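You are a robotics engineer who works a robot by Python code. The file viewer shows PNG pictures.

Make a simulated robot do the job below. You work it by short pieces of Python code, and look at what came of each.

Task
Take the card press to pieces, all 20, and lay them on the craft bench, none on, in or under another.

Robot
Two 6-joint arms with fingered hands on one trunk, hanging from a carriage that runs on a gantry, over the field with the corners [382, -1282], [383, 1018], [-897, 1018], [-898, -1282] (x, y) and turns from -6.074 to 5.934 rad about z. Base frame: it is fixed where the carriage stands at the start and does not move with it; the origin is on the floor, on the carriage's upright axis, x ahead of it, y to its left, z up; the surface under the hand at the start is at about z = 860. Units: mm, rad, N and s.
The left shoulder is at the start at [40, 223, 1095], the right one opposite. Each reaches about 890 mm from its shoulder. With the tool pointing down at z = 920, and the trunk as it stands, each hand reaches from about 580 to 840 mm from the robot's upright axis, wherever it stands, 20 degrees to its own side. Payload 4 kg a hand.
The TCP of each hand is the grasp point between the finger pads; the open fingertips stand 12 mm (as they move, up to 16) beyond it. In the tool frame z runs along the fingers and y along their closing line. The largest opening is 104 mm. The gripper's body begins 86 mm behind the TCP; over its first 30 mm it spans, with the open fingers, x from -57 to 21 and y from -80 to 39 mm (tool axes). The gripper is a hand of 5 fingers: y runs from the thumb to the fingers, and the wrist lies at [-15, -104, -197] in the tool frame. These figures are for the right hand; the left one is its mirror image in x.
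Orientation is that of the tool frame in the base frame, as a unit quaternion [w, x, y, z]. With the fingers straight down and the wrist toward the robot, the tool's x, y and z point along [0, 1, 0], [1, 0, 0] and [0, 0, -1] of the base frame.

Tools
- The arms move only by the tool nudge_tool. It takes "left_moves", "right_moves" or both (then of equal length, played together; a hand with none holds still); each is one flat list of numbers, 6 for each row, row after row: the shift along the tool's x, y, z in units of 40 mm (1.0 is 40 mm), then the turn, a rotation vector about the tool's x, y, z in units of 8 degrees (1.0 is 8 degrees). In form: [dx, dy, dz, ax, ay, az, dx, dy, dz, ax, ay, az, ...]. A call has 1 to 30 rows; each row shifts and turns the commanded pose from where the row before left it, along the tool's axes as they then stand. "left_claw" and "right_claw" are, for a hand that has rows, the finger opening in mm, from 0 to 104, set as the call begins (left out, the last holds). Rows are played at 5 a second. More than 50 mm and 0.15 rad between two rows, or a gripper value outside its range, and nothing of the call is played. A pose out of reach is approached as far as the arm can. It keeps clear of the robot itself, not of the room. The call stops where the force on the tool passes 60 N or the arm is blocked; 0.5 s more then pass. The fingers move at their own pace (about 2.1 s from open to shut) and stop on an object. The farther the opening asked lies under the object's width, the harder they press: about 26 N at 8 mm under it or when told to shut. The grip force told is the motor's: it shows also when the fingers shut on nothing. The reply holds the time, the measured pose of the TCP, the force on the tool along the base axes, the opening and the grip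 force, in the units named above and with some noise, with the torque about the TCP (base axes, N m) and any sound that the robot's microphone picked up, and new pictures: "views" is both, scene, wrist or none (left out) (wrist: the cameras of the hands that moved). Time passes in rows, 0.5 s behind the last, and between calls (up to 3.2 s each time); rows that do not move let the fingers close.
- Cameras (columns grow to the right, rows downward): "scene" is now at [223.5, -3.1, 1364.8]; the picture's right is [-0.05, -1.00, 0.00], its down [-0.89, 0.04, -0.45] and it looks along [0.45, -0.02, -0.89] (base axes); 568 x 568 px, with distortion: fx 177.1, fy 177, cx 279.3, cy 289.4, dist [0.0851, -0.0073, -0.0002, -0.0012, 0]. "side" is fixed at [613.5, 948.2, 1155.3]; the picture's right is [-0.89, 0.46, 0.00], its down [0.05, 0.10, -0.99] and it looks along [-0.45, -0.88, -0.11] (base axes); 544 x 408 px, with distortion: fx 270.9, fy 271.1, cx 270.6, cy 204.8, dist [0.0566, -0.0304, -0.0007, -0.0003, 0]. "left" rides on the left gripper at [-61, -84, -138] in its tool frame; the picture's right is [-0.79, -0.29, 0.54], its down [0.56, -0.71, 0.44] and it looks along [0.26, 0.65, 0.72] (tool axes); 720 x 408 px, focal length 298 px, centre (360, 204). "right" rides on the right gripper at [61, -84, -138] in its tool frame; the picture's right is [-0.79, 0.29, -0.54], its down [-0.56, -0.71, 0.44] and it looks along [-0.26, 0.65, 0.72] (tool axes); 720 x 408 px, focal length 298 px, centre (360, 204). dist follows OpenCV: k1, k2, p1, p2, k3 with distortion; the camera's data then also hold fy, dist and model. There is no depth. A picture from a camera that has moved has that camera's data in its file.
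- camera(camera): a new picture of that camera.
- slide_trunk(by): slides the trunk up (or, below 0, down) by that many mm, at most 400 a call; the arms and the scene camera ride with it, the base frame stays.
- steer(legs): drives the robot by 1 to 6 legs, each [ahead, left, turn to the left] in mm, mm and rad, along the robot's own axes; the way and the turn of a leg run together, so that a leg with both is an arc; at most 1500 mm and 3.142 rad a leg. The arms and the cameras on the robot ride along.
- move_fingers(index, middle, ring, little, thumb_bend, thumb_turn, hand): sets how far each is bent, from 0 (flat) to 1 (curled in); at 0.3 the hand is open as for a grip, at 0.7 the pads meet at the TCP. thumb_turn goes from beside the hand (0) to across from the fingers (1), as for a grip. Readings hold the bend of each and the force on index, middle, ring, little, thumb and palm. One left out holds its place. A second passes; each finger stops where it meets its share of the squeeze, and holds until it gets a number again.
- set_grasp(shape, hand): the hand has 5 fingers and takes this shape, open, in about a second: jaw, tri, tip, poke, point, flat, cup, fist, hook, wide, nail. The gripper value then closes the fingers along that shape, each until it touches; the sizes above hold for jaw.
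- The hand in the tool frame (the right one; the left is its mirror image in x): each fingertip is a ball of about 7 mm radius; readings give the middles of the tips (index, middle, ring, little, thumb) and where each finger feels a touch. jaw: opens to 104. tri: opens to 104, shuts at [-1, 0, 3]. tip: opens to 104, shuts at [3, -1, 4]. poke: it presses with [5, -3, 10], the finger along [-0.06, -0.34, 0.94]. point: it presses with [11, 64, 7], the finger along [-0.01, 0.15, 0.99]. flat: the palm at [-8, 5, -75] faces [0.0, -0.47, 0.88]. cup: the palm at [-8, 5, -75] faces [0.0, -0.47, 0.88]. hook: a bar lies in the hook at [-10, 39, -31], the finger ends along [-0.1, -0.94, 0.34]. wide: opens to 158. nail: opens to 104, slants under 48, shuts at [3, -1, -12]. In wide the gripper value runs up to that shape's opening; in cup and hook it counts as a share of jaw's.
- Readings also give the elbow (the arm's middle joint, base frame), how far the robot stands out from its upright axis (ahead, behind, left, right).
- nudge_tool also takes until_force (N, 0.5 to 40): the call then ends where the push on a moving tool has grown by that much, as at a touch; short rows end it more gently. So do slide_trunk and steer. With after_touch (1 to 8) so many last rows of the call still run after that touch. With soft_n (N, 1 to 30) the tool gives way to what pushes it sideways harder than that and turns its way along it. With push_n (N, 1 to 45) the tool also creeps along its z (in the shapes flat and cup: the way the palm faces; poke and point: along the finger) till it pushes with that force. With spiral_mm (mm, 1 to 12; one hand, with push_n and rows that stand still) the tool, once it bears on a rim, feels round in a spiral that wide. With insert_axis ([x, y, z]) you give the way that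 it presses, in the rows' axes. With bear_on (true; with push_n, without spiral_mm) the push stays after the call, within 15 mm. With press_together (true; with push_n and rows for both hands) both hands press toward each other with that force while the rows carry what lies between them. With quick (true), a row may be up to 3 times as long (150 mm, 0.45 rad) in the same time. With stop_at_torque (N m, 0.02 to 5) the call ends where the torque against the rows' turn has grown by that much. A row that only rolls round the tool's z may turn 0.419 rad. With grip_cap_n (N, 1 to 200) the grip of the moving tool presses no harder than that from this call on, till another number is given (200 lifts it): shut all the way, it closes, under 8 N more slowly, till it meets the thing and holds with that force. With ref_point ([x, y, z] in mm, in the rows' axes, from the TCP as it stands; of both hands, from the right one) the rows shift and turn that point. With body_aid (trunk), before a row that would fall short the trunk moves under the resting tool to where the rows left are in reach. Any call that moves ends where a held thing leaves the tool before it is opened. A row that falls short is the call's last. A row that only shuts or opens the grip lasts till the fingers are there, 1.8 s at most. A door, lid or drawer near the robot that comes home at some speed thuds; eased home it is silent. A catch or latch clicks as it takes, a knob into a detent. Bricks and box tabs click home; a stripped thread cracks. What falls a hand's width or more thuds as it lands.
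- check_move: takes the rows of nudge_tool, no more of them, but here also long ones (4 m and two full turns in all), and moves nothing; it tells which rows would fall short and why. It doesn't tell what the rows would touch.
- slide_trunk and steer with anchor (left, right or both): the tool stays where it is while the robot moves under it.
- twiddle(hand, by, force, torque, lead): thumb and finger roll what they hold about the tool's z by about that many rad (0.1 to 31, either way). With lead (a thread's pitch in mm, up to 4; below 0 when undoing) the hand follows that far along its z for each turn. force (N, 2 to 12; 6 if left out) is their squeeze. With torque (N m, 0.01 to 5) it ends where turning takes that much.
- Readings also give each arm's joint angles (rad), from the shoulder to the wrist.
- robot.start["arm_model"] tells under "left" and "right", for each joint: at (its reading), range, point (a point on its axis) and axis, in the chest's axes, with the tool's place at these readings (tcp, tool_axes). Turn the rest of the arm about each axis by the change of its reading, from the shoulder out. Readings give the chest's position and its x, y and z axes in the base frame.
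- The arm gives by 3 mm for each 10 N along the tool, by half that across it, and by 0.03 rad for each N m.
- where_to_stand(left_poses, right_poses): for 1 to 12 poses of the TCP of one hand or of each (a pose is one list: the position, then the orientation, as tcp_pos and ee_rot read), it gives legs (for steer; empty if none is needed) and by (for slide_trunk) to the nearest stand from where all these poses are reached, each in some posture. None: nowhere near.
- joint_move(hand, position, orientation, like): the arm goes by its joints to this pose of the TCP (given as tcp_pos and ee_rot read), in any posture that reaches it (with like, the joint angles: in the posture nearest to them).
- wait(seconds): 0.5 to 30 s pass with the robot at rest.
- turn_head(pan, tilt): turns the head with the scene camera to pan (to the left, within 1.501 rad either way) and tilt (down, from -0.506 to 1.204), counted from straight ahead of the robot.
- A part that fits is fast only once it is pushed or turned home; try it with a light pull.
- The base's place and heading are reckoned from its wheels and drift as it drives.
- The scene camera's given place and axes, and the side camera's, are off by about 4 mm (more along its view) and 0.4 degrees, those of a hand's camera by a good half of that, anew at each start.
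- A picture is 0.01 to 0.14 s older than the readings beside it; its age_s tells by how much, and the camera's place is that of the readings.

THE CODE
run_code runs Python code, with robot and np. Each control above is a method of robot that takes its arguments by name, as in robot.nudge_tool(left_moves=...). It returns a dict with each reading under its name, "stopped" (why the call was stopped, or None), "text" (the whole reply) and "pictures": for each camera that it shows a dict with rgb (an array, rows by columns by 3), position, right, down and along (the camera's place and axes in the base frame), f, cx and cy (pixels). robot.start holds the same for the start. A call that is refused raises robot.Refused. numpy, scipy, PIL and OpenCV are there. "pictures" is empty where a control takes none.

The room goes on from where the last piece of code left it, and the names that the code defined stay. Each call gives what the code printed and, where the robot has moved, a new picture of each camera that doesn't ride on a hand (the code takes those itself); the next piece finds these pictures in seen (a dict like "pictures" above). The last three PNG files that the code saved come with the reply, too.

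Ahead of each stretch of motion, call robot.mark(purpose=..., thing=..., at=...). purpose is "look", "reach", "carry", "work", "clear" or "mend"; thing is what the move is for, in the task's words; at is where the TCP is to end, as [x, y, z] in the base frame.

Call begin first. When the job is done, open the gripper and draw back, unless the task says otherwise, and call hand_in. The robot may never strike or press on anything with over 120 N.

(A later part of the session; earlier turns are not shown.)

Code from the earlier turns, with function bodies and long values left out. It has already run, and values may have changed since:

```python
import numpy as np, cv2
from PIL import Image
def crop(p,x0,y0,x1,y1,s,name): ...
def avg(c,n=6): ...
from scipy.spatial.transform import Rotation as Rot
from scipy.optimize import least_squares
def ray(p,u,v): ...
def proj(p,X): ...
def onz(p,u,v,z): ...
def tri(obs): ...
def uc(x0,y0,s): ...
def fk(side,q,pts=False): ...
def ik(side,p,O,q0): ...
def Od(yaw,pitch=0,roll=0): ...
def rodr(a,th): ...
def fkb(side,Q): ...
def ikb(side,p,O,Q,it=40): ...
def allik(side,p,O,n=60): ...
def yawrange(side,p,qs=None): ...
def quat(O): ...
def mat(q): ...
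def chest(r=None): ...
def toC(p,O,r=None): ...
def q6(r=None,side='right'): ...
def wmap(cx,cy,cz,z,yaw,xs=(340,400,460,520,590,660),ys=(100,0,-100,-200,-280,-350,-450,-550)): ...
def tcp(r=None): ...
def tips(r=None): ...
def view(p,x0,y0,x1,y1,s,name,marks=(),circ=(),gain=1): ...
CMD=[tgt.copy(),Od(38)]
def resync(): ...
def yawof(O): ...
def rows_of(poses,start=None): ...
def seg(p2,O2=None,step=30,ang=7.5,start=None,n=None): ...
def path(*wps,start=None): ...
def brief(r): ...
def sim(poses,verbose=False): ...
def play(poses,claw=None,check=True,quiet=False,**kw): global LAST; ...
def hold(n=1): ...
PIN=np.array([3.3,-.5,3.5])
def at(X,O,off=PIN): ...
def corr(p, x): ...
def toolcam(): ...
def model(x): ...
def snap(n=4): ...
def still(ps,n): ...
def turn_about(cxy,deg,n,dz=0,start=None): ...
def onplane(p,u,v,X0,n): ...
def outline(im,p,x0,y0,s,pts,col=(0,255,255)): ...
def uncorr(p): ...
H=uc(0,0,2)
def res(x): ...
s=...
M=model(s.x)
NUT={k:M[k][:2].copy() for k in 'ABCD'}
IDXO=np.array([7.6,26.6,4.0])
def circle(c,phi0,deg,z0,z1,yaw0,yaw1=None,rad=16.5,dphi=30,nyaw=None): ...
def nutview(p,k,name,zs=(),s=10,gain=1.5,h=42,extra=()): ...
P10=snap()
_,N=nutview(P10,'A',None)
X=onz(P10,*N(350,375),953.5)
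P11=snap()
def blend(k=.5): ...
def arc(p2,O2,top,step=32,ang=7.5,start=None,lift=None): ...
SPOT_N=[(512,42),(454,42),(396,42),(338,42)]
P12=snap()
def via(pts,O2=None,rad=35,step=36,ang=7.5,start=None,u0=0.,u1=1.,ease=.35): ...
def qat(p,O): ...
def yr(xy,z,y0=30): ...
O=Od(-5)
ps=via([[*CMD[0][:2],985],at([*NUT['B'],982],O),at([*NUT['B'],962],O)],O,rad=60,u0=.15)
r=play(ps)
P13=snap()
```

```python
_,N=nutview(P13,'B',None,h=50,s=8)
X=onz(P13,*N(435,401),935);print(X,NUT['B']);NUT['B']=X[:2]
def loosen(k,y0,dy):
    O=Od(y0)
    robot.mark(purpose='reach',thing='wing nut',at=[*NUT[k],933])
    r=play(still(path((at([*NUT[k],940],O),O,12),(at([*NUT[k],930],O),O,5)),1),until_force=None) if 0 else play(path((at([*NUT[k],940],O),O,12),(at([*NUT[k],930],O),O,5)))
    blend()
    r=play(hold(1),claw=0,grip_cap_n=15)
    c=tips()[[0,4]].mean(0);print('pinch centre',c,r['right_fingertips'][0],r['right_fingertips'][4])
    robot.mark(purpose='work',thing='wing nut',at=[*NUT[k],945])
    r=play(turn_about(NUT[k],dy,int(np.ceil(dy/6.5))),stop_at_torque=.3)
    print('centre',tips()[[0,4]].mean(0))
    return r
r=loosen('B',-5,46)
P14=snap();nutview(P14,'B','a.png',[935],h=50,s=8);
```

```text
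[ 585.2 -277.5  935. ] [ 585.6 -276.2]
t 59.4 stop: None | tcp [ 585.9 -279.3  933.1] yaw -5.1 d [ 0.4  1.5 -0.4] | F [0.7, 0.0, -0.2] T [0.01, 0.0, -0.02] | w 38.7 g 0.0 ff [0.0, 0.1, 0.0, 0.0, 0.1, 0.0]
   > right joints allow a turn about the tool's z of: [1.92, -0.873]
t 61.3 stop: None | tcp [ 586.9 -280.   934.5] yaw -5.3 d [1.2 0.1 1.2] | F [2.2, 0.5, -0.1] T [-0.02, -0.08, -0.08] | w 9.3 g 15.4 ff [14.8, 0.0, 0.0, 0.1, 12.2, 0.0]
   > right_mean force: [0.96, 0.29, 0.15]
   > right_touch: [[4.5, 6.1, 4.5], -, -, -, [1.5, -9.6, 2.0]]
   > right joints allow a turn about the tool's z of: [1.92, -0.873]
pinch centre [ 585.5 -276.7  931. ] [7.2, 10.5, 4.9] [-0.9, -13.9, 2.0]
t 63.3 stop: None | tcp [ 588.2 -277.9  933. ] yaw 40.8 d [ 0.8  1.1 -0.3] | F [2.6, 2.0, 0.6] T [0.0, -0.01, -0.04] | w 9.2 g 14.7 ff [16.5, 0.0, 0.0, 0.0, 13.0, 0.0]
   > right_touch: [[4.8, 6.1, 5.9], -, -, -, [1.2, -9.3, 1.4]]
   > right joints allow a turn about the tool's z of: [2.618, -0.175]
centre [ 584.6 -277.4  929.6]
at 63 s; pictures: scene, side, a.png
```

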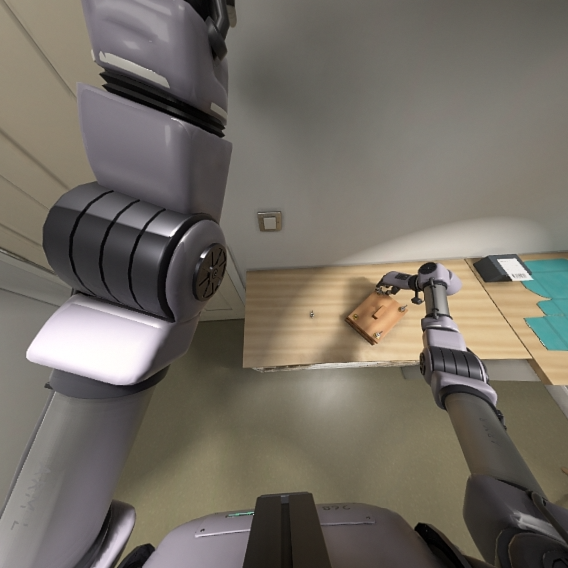

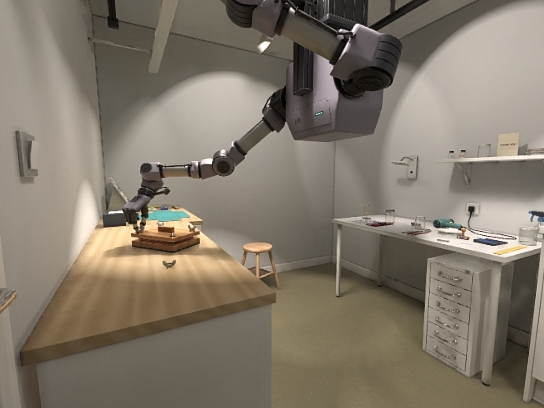

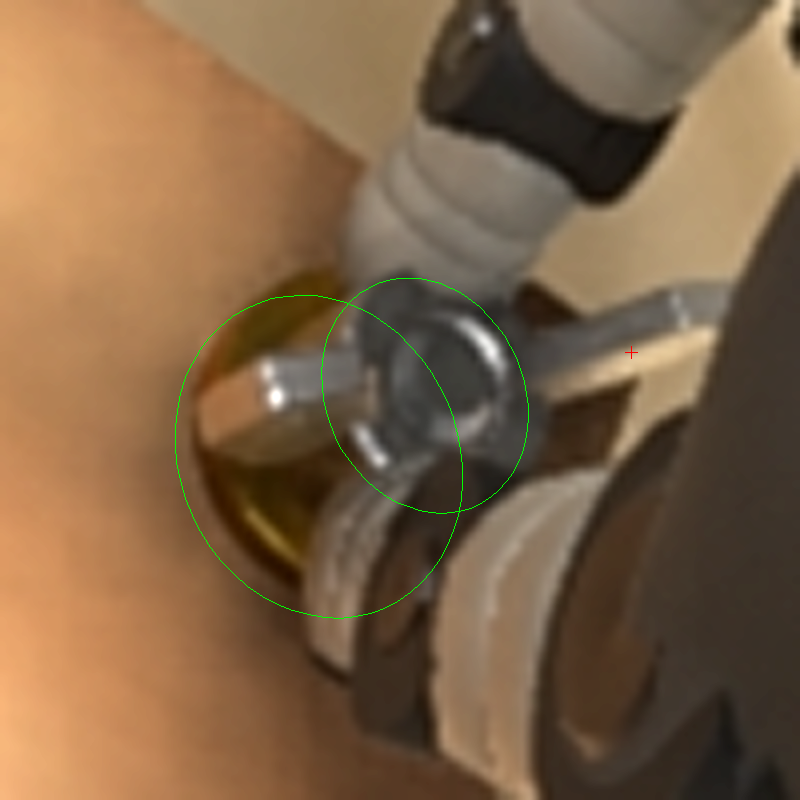

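```python
def spin(k,phi0,phi1,y0,y1,nyaw=4):
    deg=phi1-phi0
    n=57
    ps=[(CMD[0]+[0,0,0],CMD[1]),(CMD[0]+[0,0,4],CMD[1])]+circle(NUT[k],phi0,deg,938.5,944.5,y0,y1,dphi=deg/n,nyaw=nyaw)
    print(len(ps),sim(ps))
    r=play(ps[:30],claw=40);pa=snap(2)
    if r['stopped'] or np.linalg.norm(r['right_ft_force'])>6: return r,pa,pa
    r=play(ps[30:])
    return r,pa,snap()
r,Pa,Pb=spin('B',70,1920,41,28)
i1,_=nutview(Pa,'B',None,[938],h=50,s=8);i2,N=nutview(Pb,'B',None,[940.5],h=50,s=8)
Image.fromarray(np.hstack([i1,i2])).save('a.png')
```

```text
60 (np.float64(0.733105437797684), np.float64(41.60030194240173), np.float64(1.0389754050446553e-12))
t 70.8 stop: None | tcp [ 553.6 -307.5  945.6] yaw 27.7 d [-0.3  1.1  0.3] | F [0.2, 0.6, 0.1] T [0.04, 0.01, -0.02] | w 38.0 g 0.1 ff [0.0, 0.0, 0.1, 0.0, 0.1, 0.0]
   > right joints allow a turn about the tool's z of: [2.793, -0.524]
t 77.3 stop: None | tcp [ 560.5 -284.4  951.8] yaw 27.1 d [ 3.4 -2.   3.3] | F [7.0, -6.8, 1.0] T [-0.01, -0.11, -0.29] | w 45.9 g 0.1 ff [10.6, 0.1, 0.0, 0.0, 0.0, 0.1]
   > right_touch: [[13.6, 32.3, 9.4], -, -, -, -]
   > right joints allow a turn about the tool's z of: [2.793, -0.698]
at 77 s; pictures: scene, side, a.png
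```

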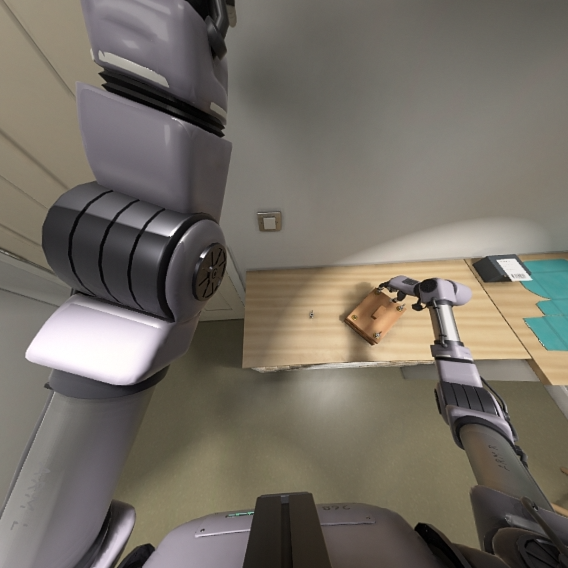

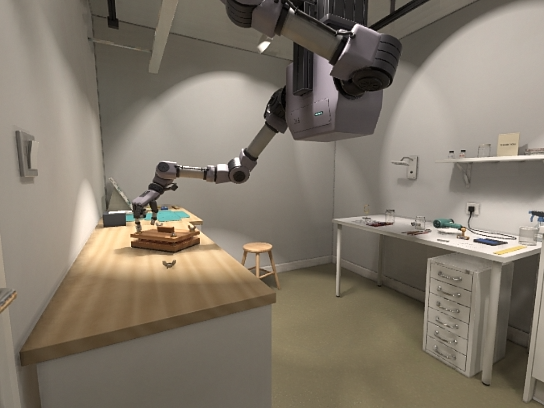

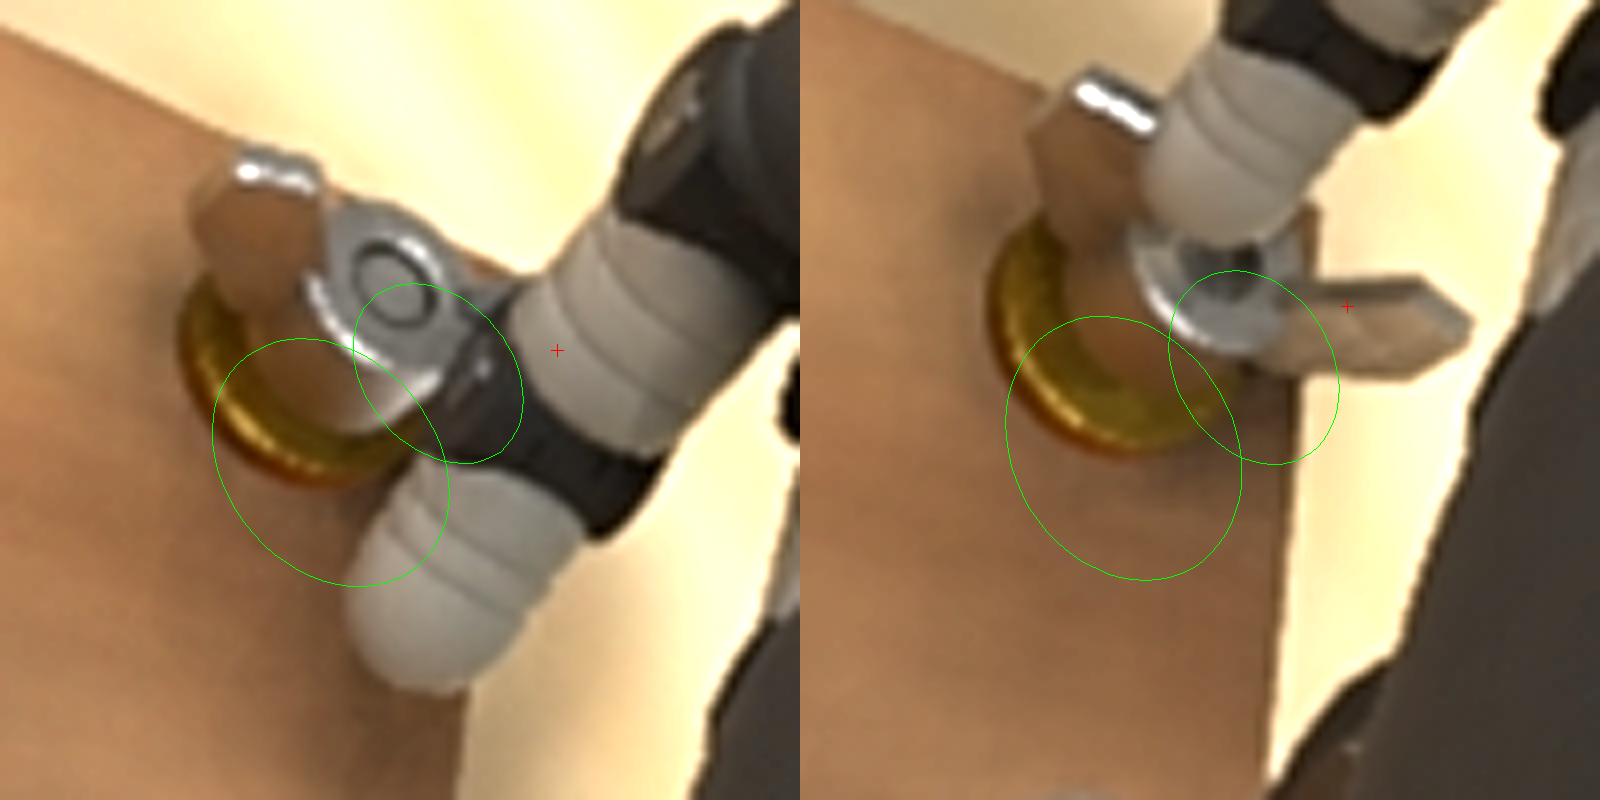

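```python
robot.mark(purpose='mend',thing='far wing nut',at=[565,-288,968])
resync()
r=play(path((CMD[0]+[2,-2,5],None,6),(CMD[0]+[4,-3,16],None,6)));blend()
P15=snap()
im=view(P15,0,0,720,408,2,None,gain=1.2)
outline(im,P15,0,0,2,[M[k] for k in ['cA','cB','cC','cD']]);Image.fromarray(im).save('a.png')
_,N=nutview(P15,'B','b.png',[938],h=55,s=8)
```

```text
t 78.4 stop: None | tcp [ 559.9 -285.9  962.5] yaw 27.6 d [-4.6  1.5 -5.3] | F [0.7, 0.3, -0.2] T [0.02, 0.02, 0.05] | w 38.5 g 0.0 ff [0.1, 0.1, 0.0, 0.0, 0.0, 0.0]
   > right joints allow a turn about the tool's z of: [2.793, -0.698]
at 78 s; pictures: scene, side, a.png, b.png
```

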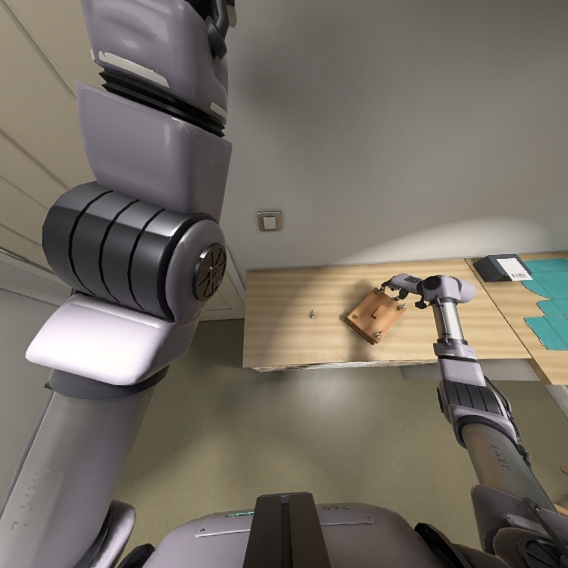

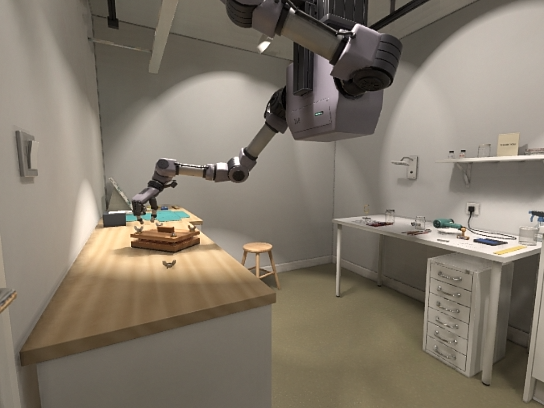

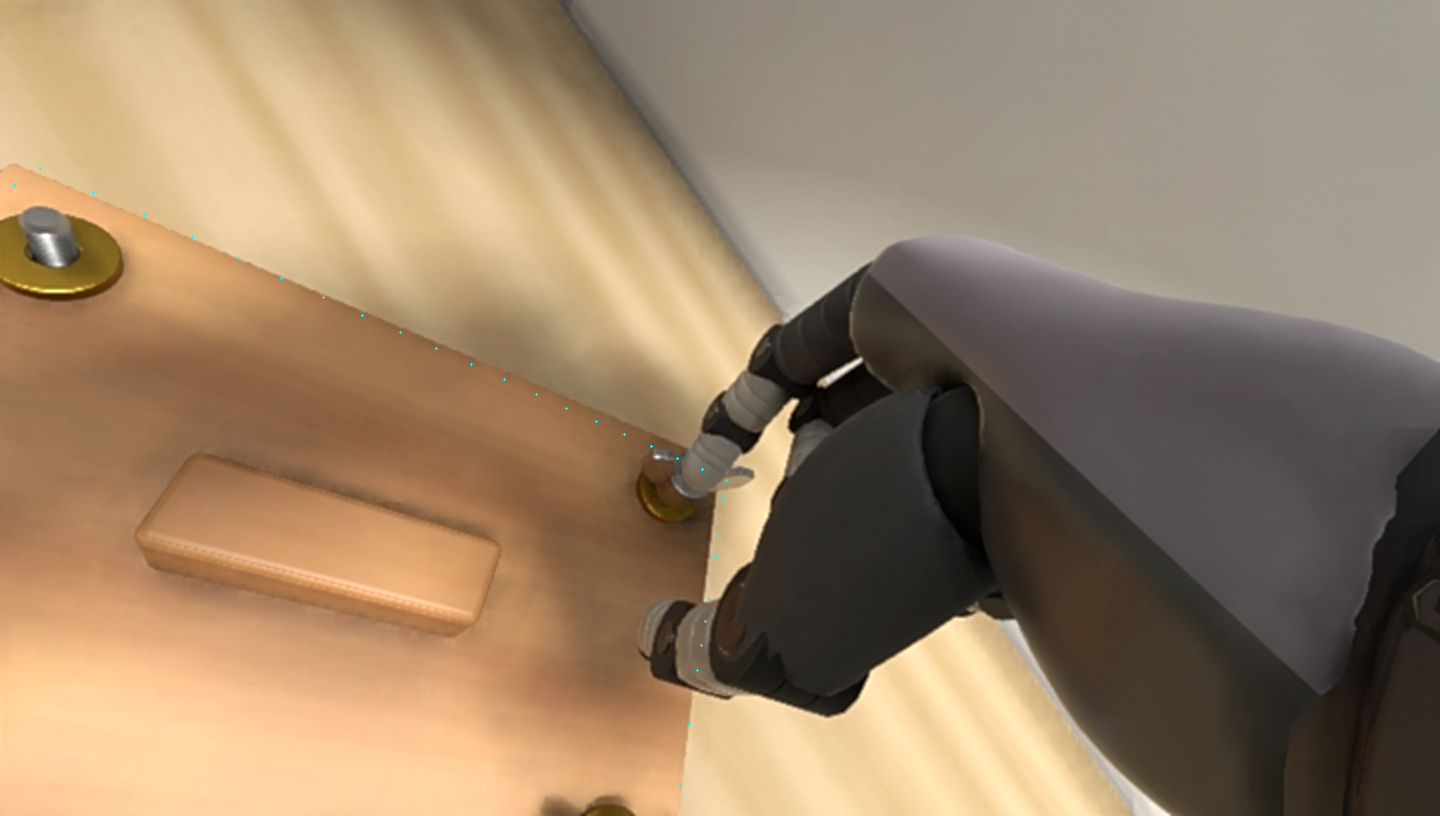

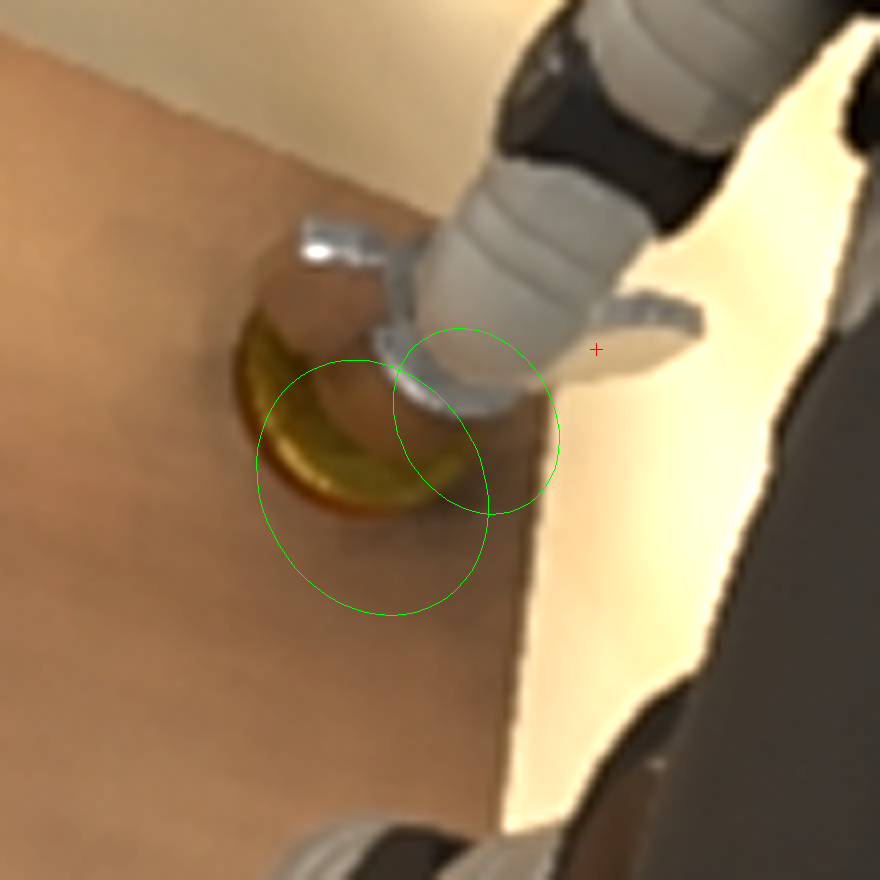

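```python
resync()
from scipy.ndimage import map_coordinates,gaussian_filter
DIM=s.x[3:9].copy()
PP=s.x[:3].copy()
def setpress(pp):
    global M,NUT,PP
    PP=np.array(pp,float);M=model(np.r_[PP,DIM]);NUT={k:M[k][:2].copy() for k in 'ABCD'}
def fitpress(p,pts,edges=(),pp=None):
    pp=PP if pp is None else pp
    def f(x):
        m=model(np.r_[x,DIM]);o=[]
        for k,uv in pts: o+=list((onz(p,*uv,m[k][2])-m[k])[:2])
        for (k1,k2),uv in edges:
            X=onz(p,*uv,m[k1][2]);d=(m[k2]-m[k1])[:2];d/=np.linalg.norm(d);o.append(d[0]*(X-m[k1])[1]-d[1]*(X-m[k1])[0])
        return o
    z=least_squares(f,pp,x_scale=[1,1,.01]);print('fit',z.x[:2],np.degrees(z.x[2]).round(2),z.fun);return z.x
x=fitpress(P15,[('cA',H(13,163)),('A',H(41,217))],[(('cA','cB'),N(0,33)),(('cA','cB'),N(300,165)),(('cB','cC'),N(545,450)),(('cB','cC'),N(503,820)),(('cB','cC'),H(678,810))])
setpress(x);print(NUT)
i1,_=nutview(Pb,'B',None,[937,939],h=45,s=9);i2,_=nutview(P15,'B',None,[937,939],h=45,s=9)
Image.fromarray(np.hstack([i1,i2])).save('a.png')
i1,_=nutview(Pa,'B','b.png',[936],h=45,s=9)
```

```text
fit [ 489.9 -237.8] -49.55 [-0.3 -0.1  0.4  0.3  0.1 -0.3 -0.3  0.1  0.3]
{'A': array([ 473.7, -135.9]), 'B': array([ 588. , -269.9]), 'C': array([ 506. , -339.8]), 'D': array([ 391.7, -205.8])}
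at 78 s; pictures: a.png, b.png
```

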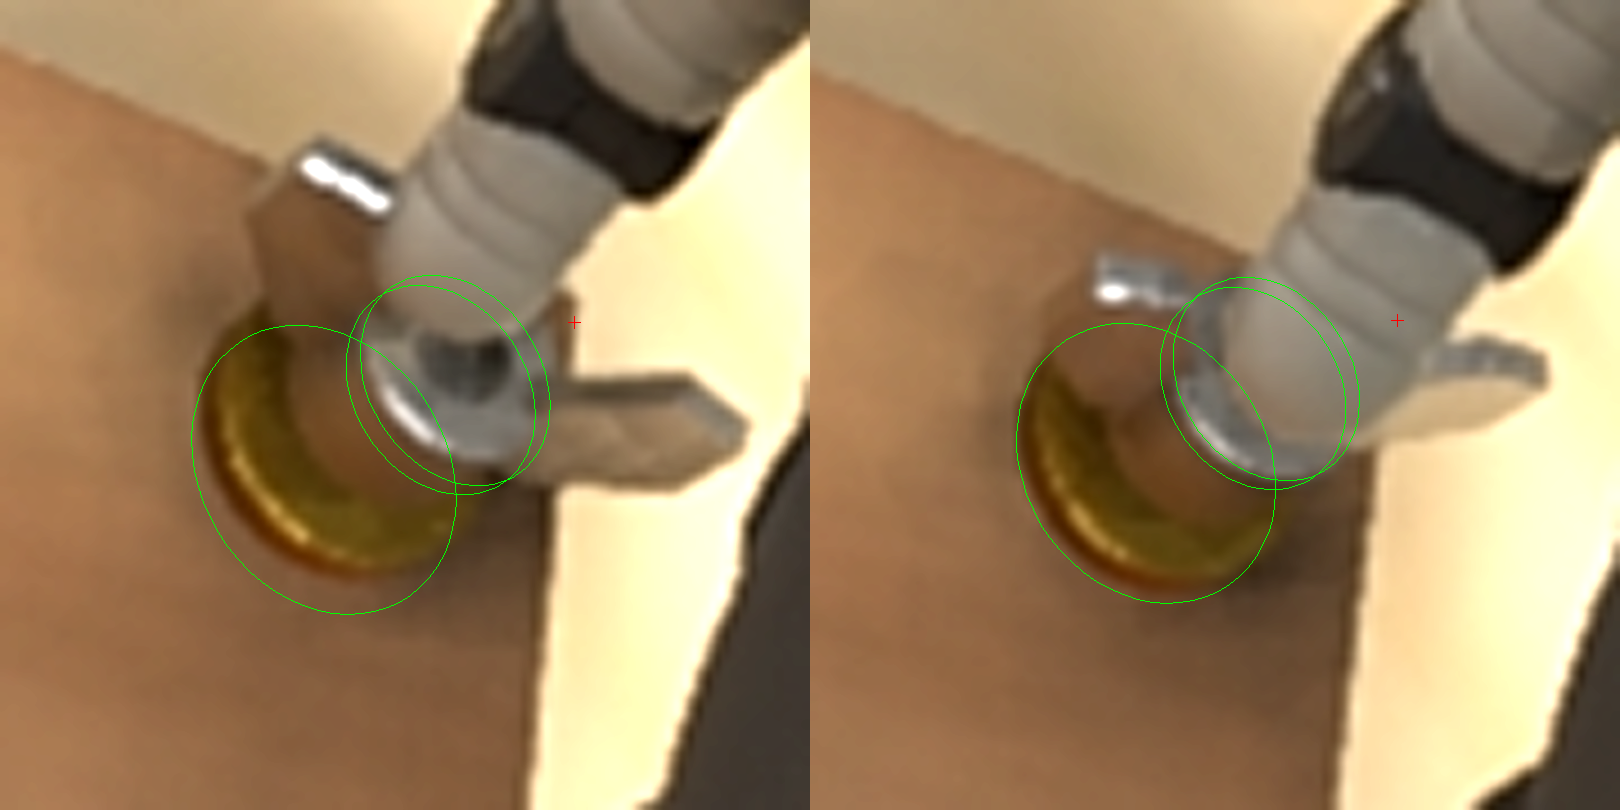

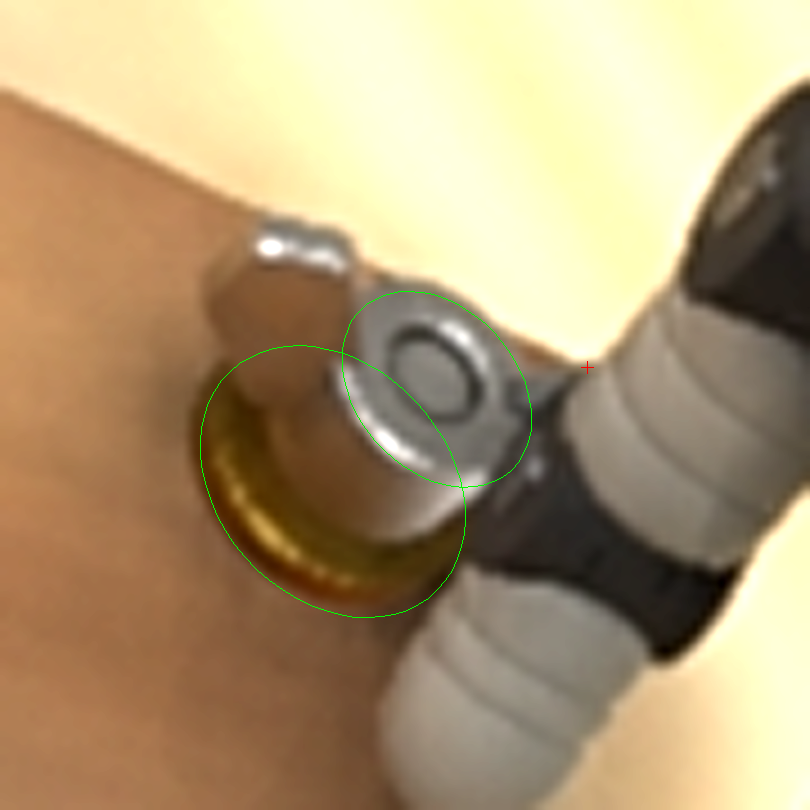

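```python
_,N=nutview(P15,'B',None,h=45,s=9)
def wingang(p,k,uv,z):
    X=onz(p,*uv,z);d=X[:2]-NUT[k];return np.degrees(np.arctan2(d[1],d[0]))%360,np.linalg.norm(d)
print(wingang(P15,'B',N(1135-810,278),951),wingang(P15,'B',N(1510-810,352),951))
robot.mark(purpose='work',thing='far wing nut',at=[560,-285,948])
cp=circle(NUT['B'],85,420,941.5,943,28,rad=17)
ps=path((cp[0][0]+[0,0,14],cp[0][1],10),(cp[0][0],cp[0][1],7))+cp[1:]
r=play(ps,until_force=5)
Pa=snap();nutview(Pa,'B','a.png',[939.3],h=45,s=9);
```

```text
(np.float64(142.90056209062843), np.float64(17.930470619709606)) (np.float64(321.86678343328686), np.float64(14.360654934887428))
t 85.0 stop: None | tcp [ 556.2 -277.5  948. ] yaw 28.2 d [2.  1.9 1. ] | F [-0.6, -0.4, 0.2] T [0.02, 0.01, -0.03] | w 40.2 g 0.1 ff [0.0, 0.0, 0.0, 0.0, 0.0, 0.0]
   > right joints allow a turn about the tool's z of: [2.793, -0.698]
at 85 s; pictures: scene, side, a.png
```

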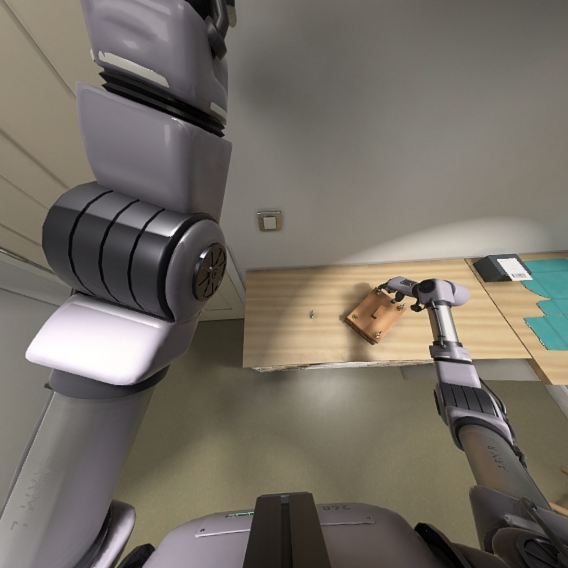

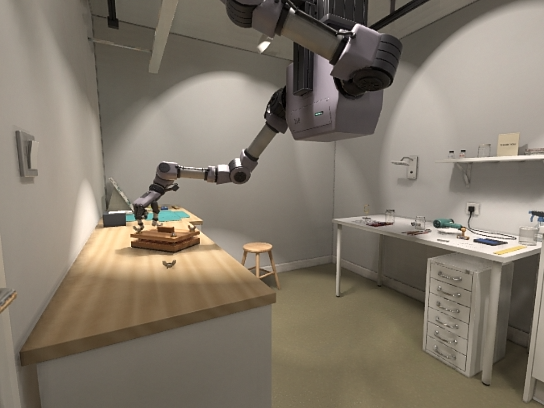

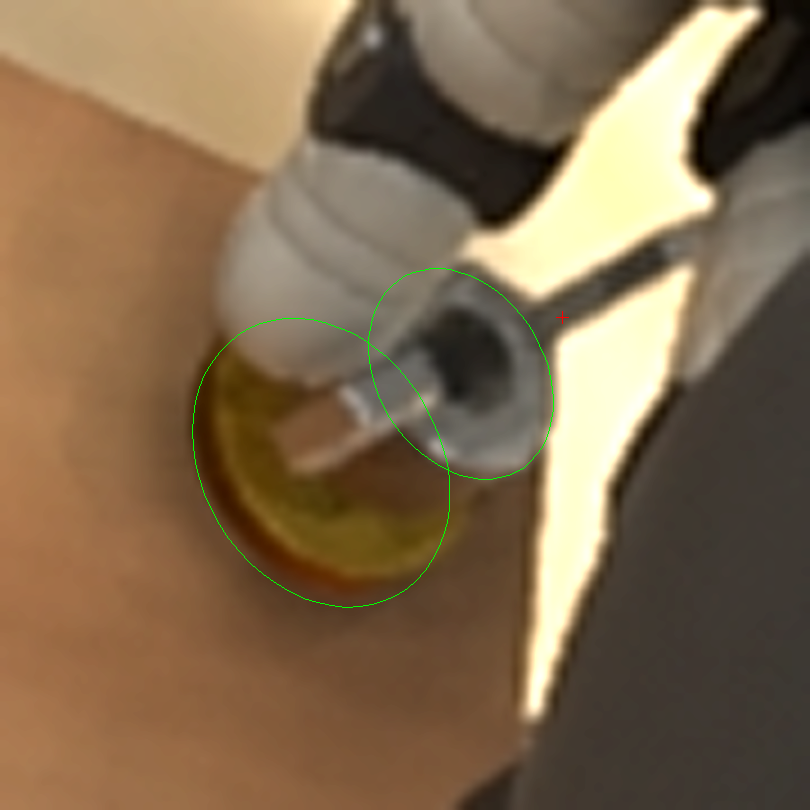

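```python
blend()
r=play(circle(NUT['B'],145,510,943,944.5,28,rad=17)[1:],until_force=5)
Pa=snap();nutview(Pa,'B','a.png',[940.7],h=45,s=9);
```

```text
t 91.5 stop: None | tcp [ 574.2 -305.   948.8] yaw 28.2 d [-1.1 -0.5  0.3] | F [0.0, -0.4, 0.2] T [-0.01, 0.01, 0.0] | w 41.0 g 0.1 ff [0.1, 0.0, 0.1, 0.1, 0.0, 0.1]
   > right joints allow a turn about the tool's z of: [2.443, -0.349]
at 92 s; pictures: scene, side, a.png
```

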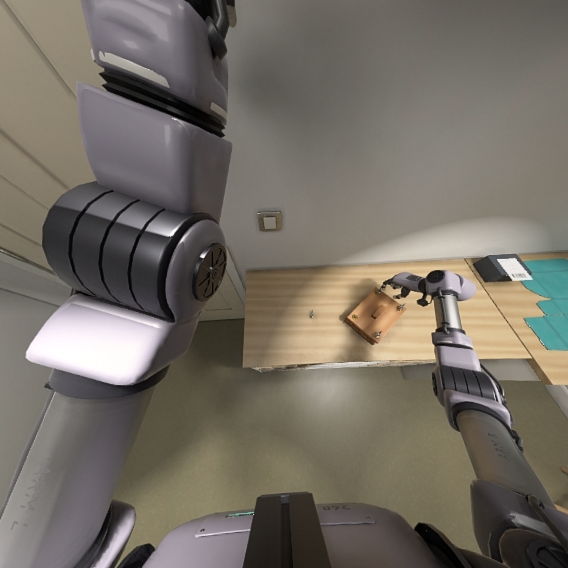

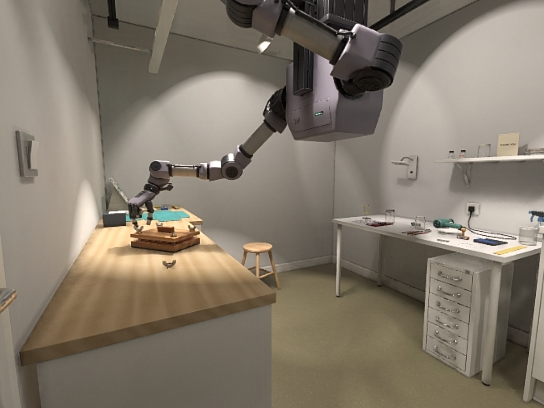

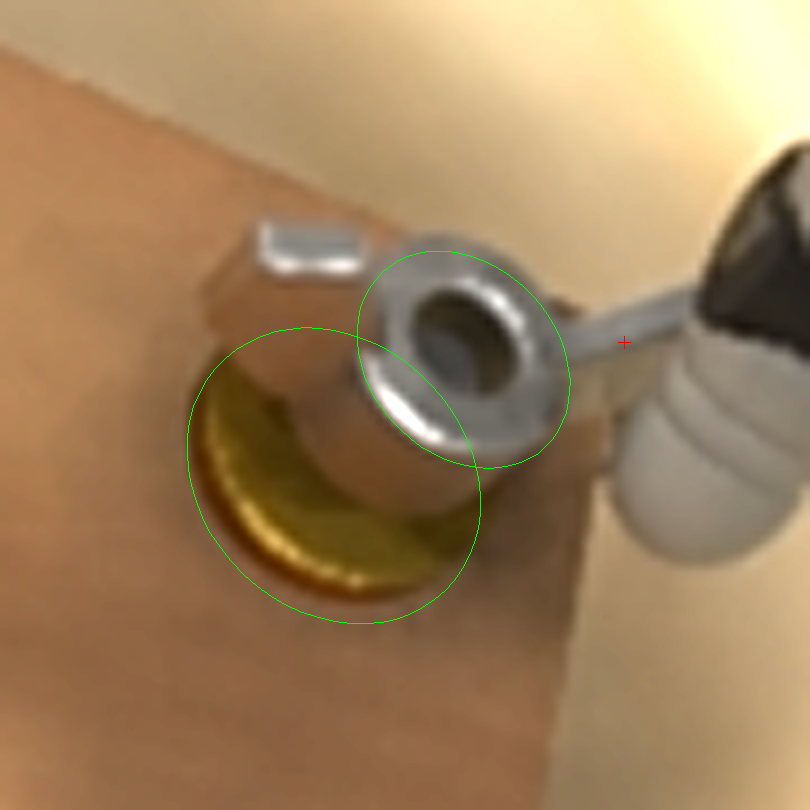

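```python
_,N=nutview(Pa,'B',None,h=45,s=9)
X=onz(Pa,*N(465,343),940.5);print(X,NUT['B']);NUT['B']=(X[:2]*2+NUT['B'])/3
def takeoff(k,phi0,phi1,ycirc,ypinch):
    O=Od(ypinch)
    ps=circle(NUT[k],phi0,phi1-phi0,944.5,944.5,ycirc,rad=17)[1:] if phi1>phi0 else []
    st=ps[-1] if ps else tuple(CMD)
    # index swings back and out to the pinch's place
    ph=np.radians((phi1%360+ypinch+12)/2)
    mid=at([NUT[k][0]+24*np.cos(ph),NUT[k][1]+24*np.sin(ph),944],Od((ycirc+ypinch)/2),IDXO)
    ps+=path((mid,Od((ycirc+ypinch)/2),14),(at([*NUT[k],941],O),O,14),(at([*NUT[k],935.5],O),O,6),start=st)
    r=play(ps,until_force=5)
    if r['stopped']: return r
    blend()
    r=play(hold(1),claw=0,grip_cap_n=10)
    print('pinch',tips()[[0,4]].mean(0))
    robot.mark(purpose='carry',thing='wing nut',at=[*NUT[k],957])
    return play(path((CMD[0]+[0,0,6],None,2),(CMD[0]+[0,0,18],None,4)),until_force=4)
r=takeoff('B',295,475,28,36)
Pa=snap();nutview(Pa,'B','a.png',h=60,s=7);
```

```text
[ 588.8 -268.9  940.5] [ 588.  -269.9]
t 95.6 stop: None | tcp [ 589.5 -270.6  940.2] yaw 36.0 d [-1.4  1.   1.2] | F [0.6, 0.0, 0.0] T [0.01, -0.01, 0.0] | w 41.0 g 0.0 ff [0.0, 0.1, 0.0, 0.1, 0.0, 0.0]
   > right joints allow a turn about the tool's z of: [2.618, -0.175]
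t 97.7 stop: None | tcp [ 589.3 -270.4  940. ] yaw 35.8 d [-0.9  0.7  0.4] | F [-0.1, -0.3, -0.6] T [-0.03, 0.01, -0.01] | w 14.1 g 10.2 ff [9.0, 0.1, 0.0, 0.0, 8.5, 0.0]
   > right_mean force: [-0.1, 0.03, -0.07]
   > right_touch: [[4.8, 7.8, 2.6], -, -, -, [-0.2, -6.9, 2.3]]
   > right joints allow a turn about the tool's z of: [2.618, -0.175]
pinch [ 587.7 -268.4  937.3]
t 99.3 stop: None | tcp [ 590.2 -271.8  957. ] yaw 36.5 d [-0.  -0.7 -0.6] | F [-0.4, -0.2, -0.1] T [-0.02, 0.01, -0.01] | w 14.2 g 9.9 ff [8.7, 0.0, 0.0, 0.1, 8.7, 0.0]
   > right_touch: [[6.0, 8.2, 3.0], -, -, -, [0.5, -7.0, 1.9]]
   > right joints allow a turn about the tool's z of: [2.618, -0.349]
at 99 s; pictures: scene, side, a.png
```

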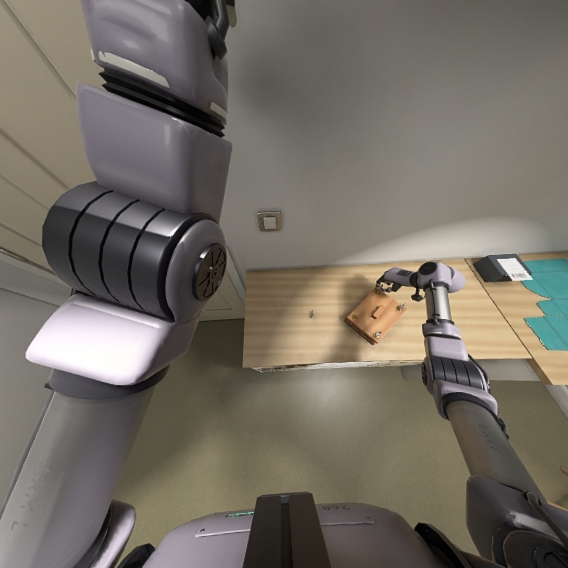

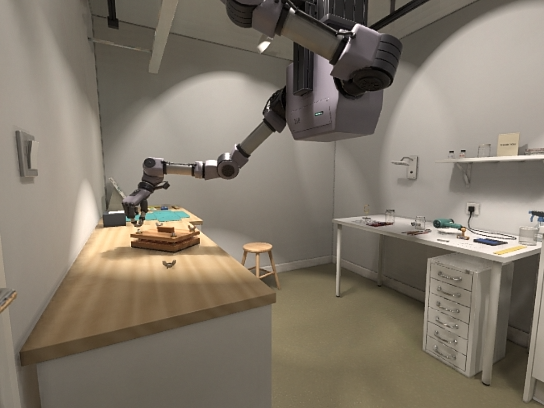

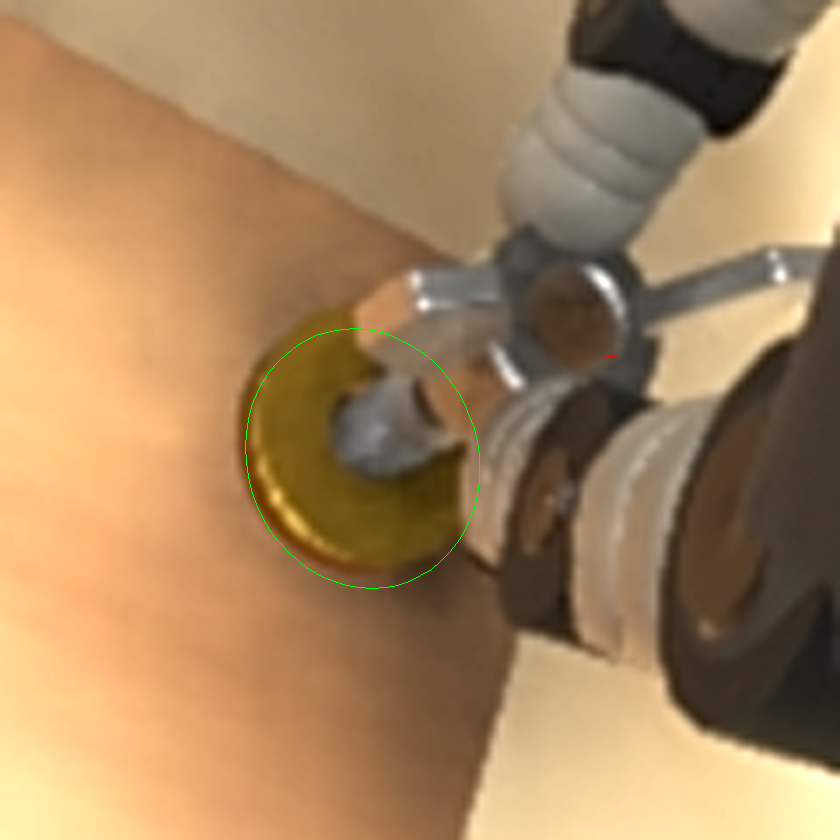

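```python
def setdown(xy,O,thing,top=972,zc=870,off=PIN,pre=(),open_to=40):
    robot.mark(purpose='carry',thing=thing,at=[*xy,zc+3])
    ps=via([[*CMD[0][:2],max(top,CMD[0][2]+2)],*pre,at([*xy,top-10],O,off),at([*xy,zc+10],O,off)],O,rad=55,u0=.1,u1=.9)
    r=play(ps);blend()
    if r['stopped']: return r
    r=play(path((at([*xy,zc+3],O,off),O,4),(at([*xy,zc-8],O,off),O,1.2)),until_force=2.5)
    print('down at',tips()[[0,4]].mean(0))
    if not r['stopped']: return r
    robot.mark(purpose='clear',thing=thing,at=[*xy,930])
    return play(hold(2),claw=open_to,quiet=True)
def goto_above(xy,yaw,z,thing,top=985,off=PIN,claw=None):
    O=Od(yaw)
    robot.mark(purpose='reach',thing=thing,at=[*xy,933])
    ps=via([[*CMD[0][:2],top],at([*xy,top-3],O,off),at([*xy,z],O,off)],O,rad=60,u0=.15)
    print(sim(ps),len(ps))
    r=play(ps,claw=claw);blend();return r
r=setdown(SPOT_N[1],Od(48),'wing nut')
Pd=snap(2)
if r['right_width']>30:
    r=goto_above(NUT['C'],0,962,'right-hand wing nut')
    Pa=snap();_,N=nutview(Pa,'C','a.png',[935],h=50,s=8)
view(Pd,200,130,520,400,3,'b.png',gain=1.5);
```

```text
t 102.5 stop: None | tcp [454.9  39.6 882.8] yaw 48.2 d [-1.9 -0.6 -0.7] | F [-0.5, 1.4, -0.6] T [0.03, 0.01, 0.0] | w 12.9 g 9.9 ff [9.4, 0.1, 0.0, 0.0, 9.4, 0.0]
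   > right_touch: [[6.3, 7.0, 3.9], -, -, -, [1.2, -7.9, 3.2]]
   > right joints allow a turn about the tool's z of: [0.349, -1.396]
t 104.7 stop: stopped in row 8 (right hand): the force on the tool changed by as much as was asked; the commanded pose now lies on the row's line, as far along as the tool got | tcp [457.4  39.  872.4] yaw 48.2 d [ 0.6 -1.2  6.9] | F [-0.3, 0.0, 1.1] T [0.01, -0.01, -0.01] | w 12.8 g 9.8 ff [9.2, 0.0, 0.0, 0.0, 9.3, 0.1]
   > right_touch: [[5.1, 6.9, 4.0], -, -, -, [-0.5, -8.6, 2.5]]
   > right joints allow a turn about the tool's z of: [0.349, -1.571]
   > stopped in row 8 (right hand): the force on the tool changed by as much as was asked; the commanded pose now lies on the row's line, as far along as the tool got
down at [454.7  39.9 869.2]
(np.float64(0.3230053485974325), np.float64(74.70213645129553), np.float64(6.292750317126402e-13)) 15
t 109.9 stop: None | tcp [ 505.7 -341.5  967.4] yaw 0.2 d [-0.8  1.6  1.9] | F [0.2, -0.1, 0.2] T [0.01, 0.0, 0.01] | w 41.5 g 0.0 ff [0.0, 0.0, 0.0, 0.0, 0.0, 0.0]
   > right joints allow a turn about the tool's z of: [2.618, -1.222]
at 110 s; pictures: scene, side, a.png, b.png
```

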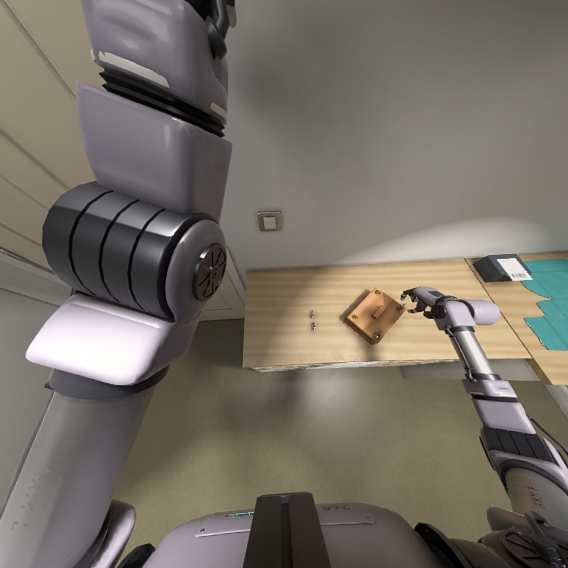

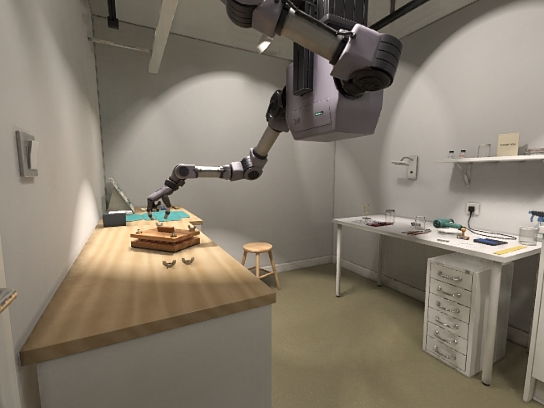

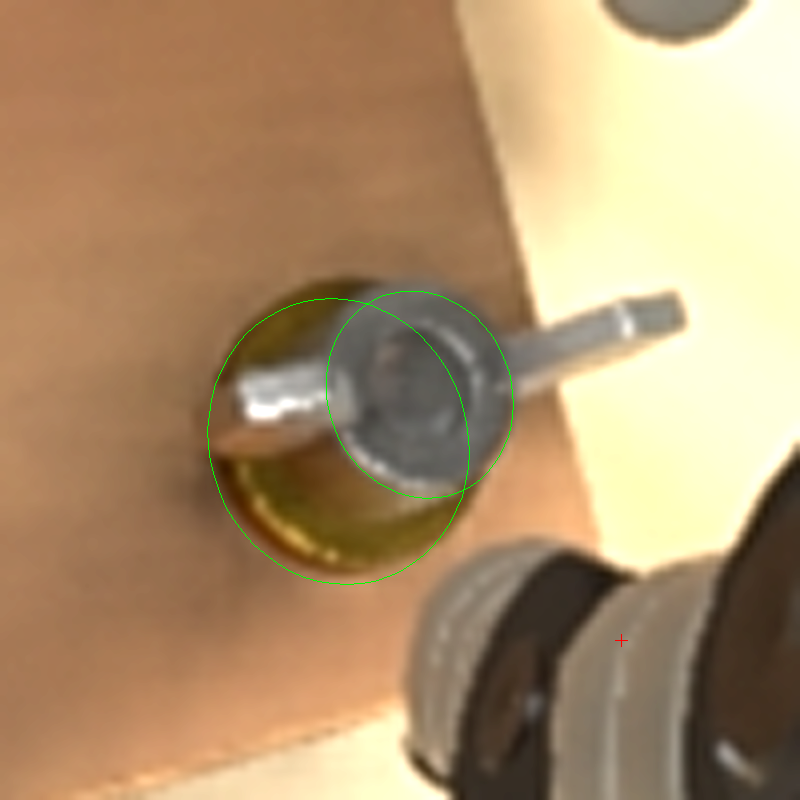

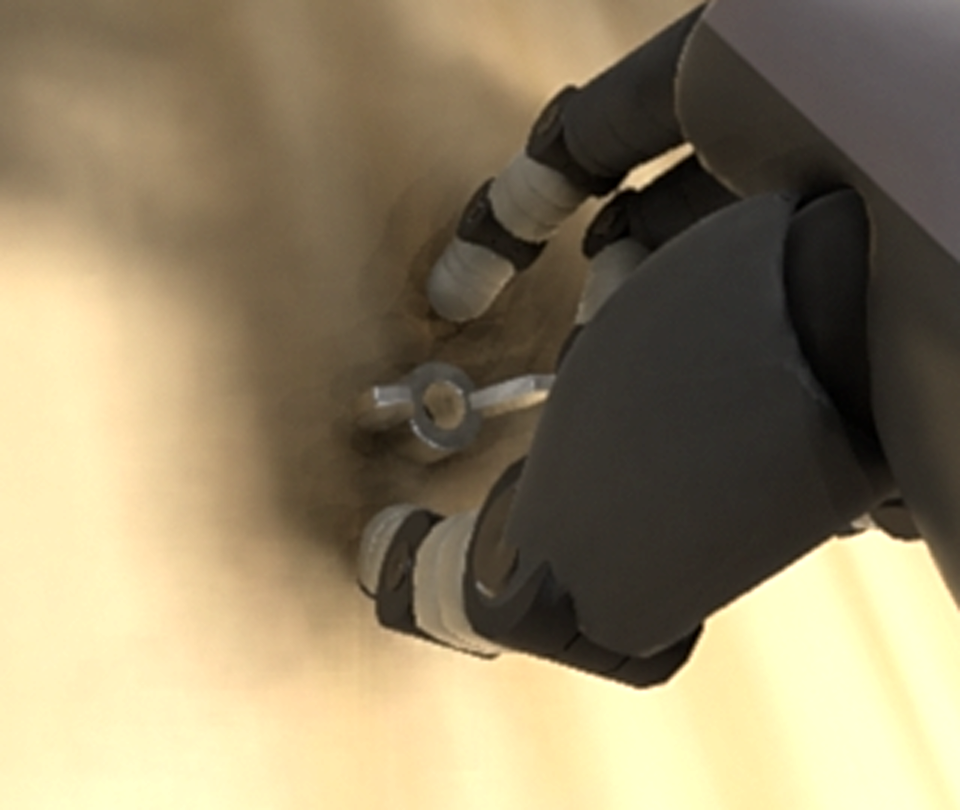

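```python
X=onz(Pa,*N(417,386),935);print(X,NUT['C']);NUT['C']=(2*X[:2]+NUT['C'])/3
r=loosen('C',0,52)
def spin1(k,phi0,phi1,y0,y1,nyaw=4):
    ps=[(CMD[0]+[0,0,0],CMD[1]),(CMD[0]+[0,0,1],CMD[1]),(CMD[0]+[0,0,5],CMD[1])]+circle(NUT[k],phi0,phi1-phi0,938,938+1.25*(phi1-phi0)/360,y0,y1,nyaw=nyaw,rad=17)
    return play(ps,claw=40,until_force=5)
if not r['stopped']:
    r=spin1('C',80,490,52,32)
Pa=snap();_,N=nutview(Pa,'C','a.png',[936.3],h=50,s=8)
```

```text
[ 506.3 -339.3  935. ] [ 506.  -339.8]
t 111.1 stop: None | tcp [ 506.4 -341.4  933.5] yaw 0.2 d [-0.3  1.4  0. ] | F [-0.7, 0.0, -1.0] T [-0.02, 0.02, -0.01] | w 41.5 g 0.1 ff [0.0, 0.0, 0.1, 0.0, 0.0, 0.1]
   > right joints allow a turn about the tool's z of: [2.443, -1.047]
t 113.0 stop: None | tcp [ 506.9 -340.9  933.5] yaw 0.2 d [0.4 1.2 0. ] | F [1.6, 0.6, -0.2] T [-0.01, -0.02, -0.04] | w 12.4 g 14.9 ff [10.3, 0.1, 0.0, 0.1, 9.1, 0.1]
   > right_mean force: [0.25, 0.28, 0.03]
   > right_touch: [[4.1, 7.2, 4.2], -, -, -, [1.3, -9.4, 2.1]]
   > right joints allow a turn about the tool's z of: [2.443, -1.047]
pinch centre [ 505.5 -337.7  930.5] [6.0, 11.1, 3.9] [0.5, -13.8, 2.0]
t 115.3 stop: None | tcp [ 508.3 -340.4  933.2] yaw 52.2 d [-0.2  0.4 -0.3] | F [-1.3, 1.6, 0.3] T [-0.01, -0.01, -0.06] | w 10.2 g 14.4 ff [14.7, 0.0, 0.0, 0.1, 12.8, 0.0]
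   > right_touch: [[5.5, 5.7, 4.3], -, -, -, [0.7, -9.2, 3.6]]
   > right joints allow a turn about the tool's z of: [3.316, -0.175]
centre [ 505.2 -339.4  930.1]
t 122.8 stop: None | tcp [ 477.  -345.1  943. ] yaw 32.1 d [ 0.3  1.9 -0.4] | F [1.9, 1.3, -0.1] T [0.02, -0.01, -0.03] | w 42.3 g 0.0 ff [2.2, 0.0, 0.0, 0.0, 0.0, 0.1]
   > right_touch: [[5.5, 22.5, 4.4], -, -, -, -]
   > right joints allow a turn about the tool's z of: [3.316, -0.698]
at 123 s; pictures: scene, side, a.png
```

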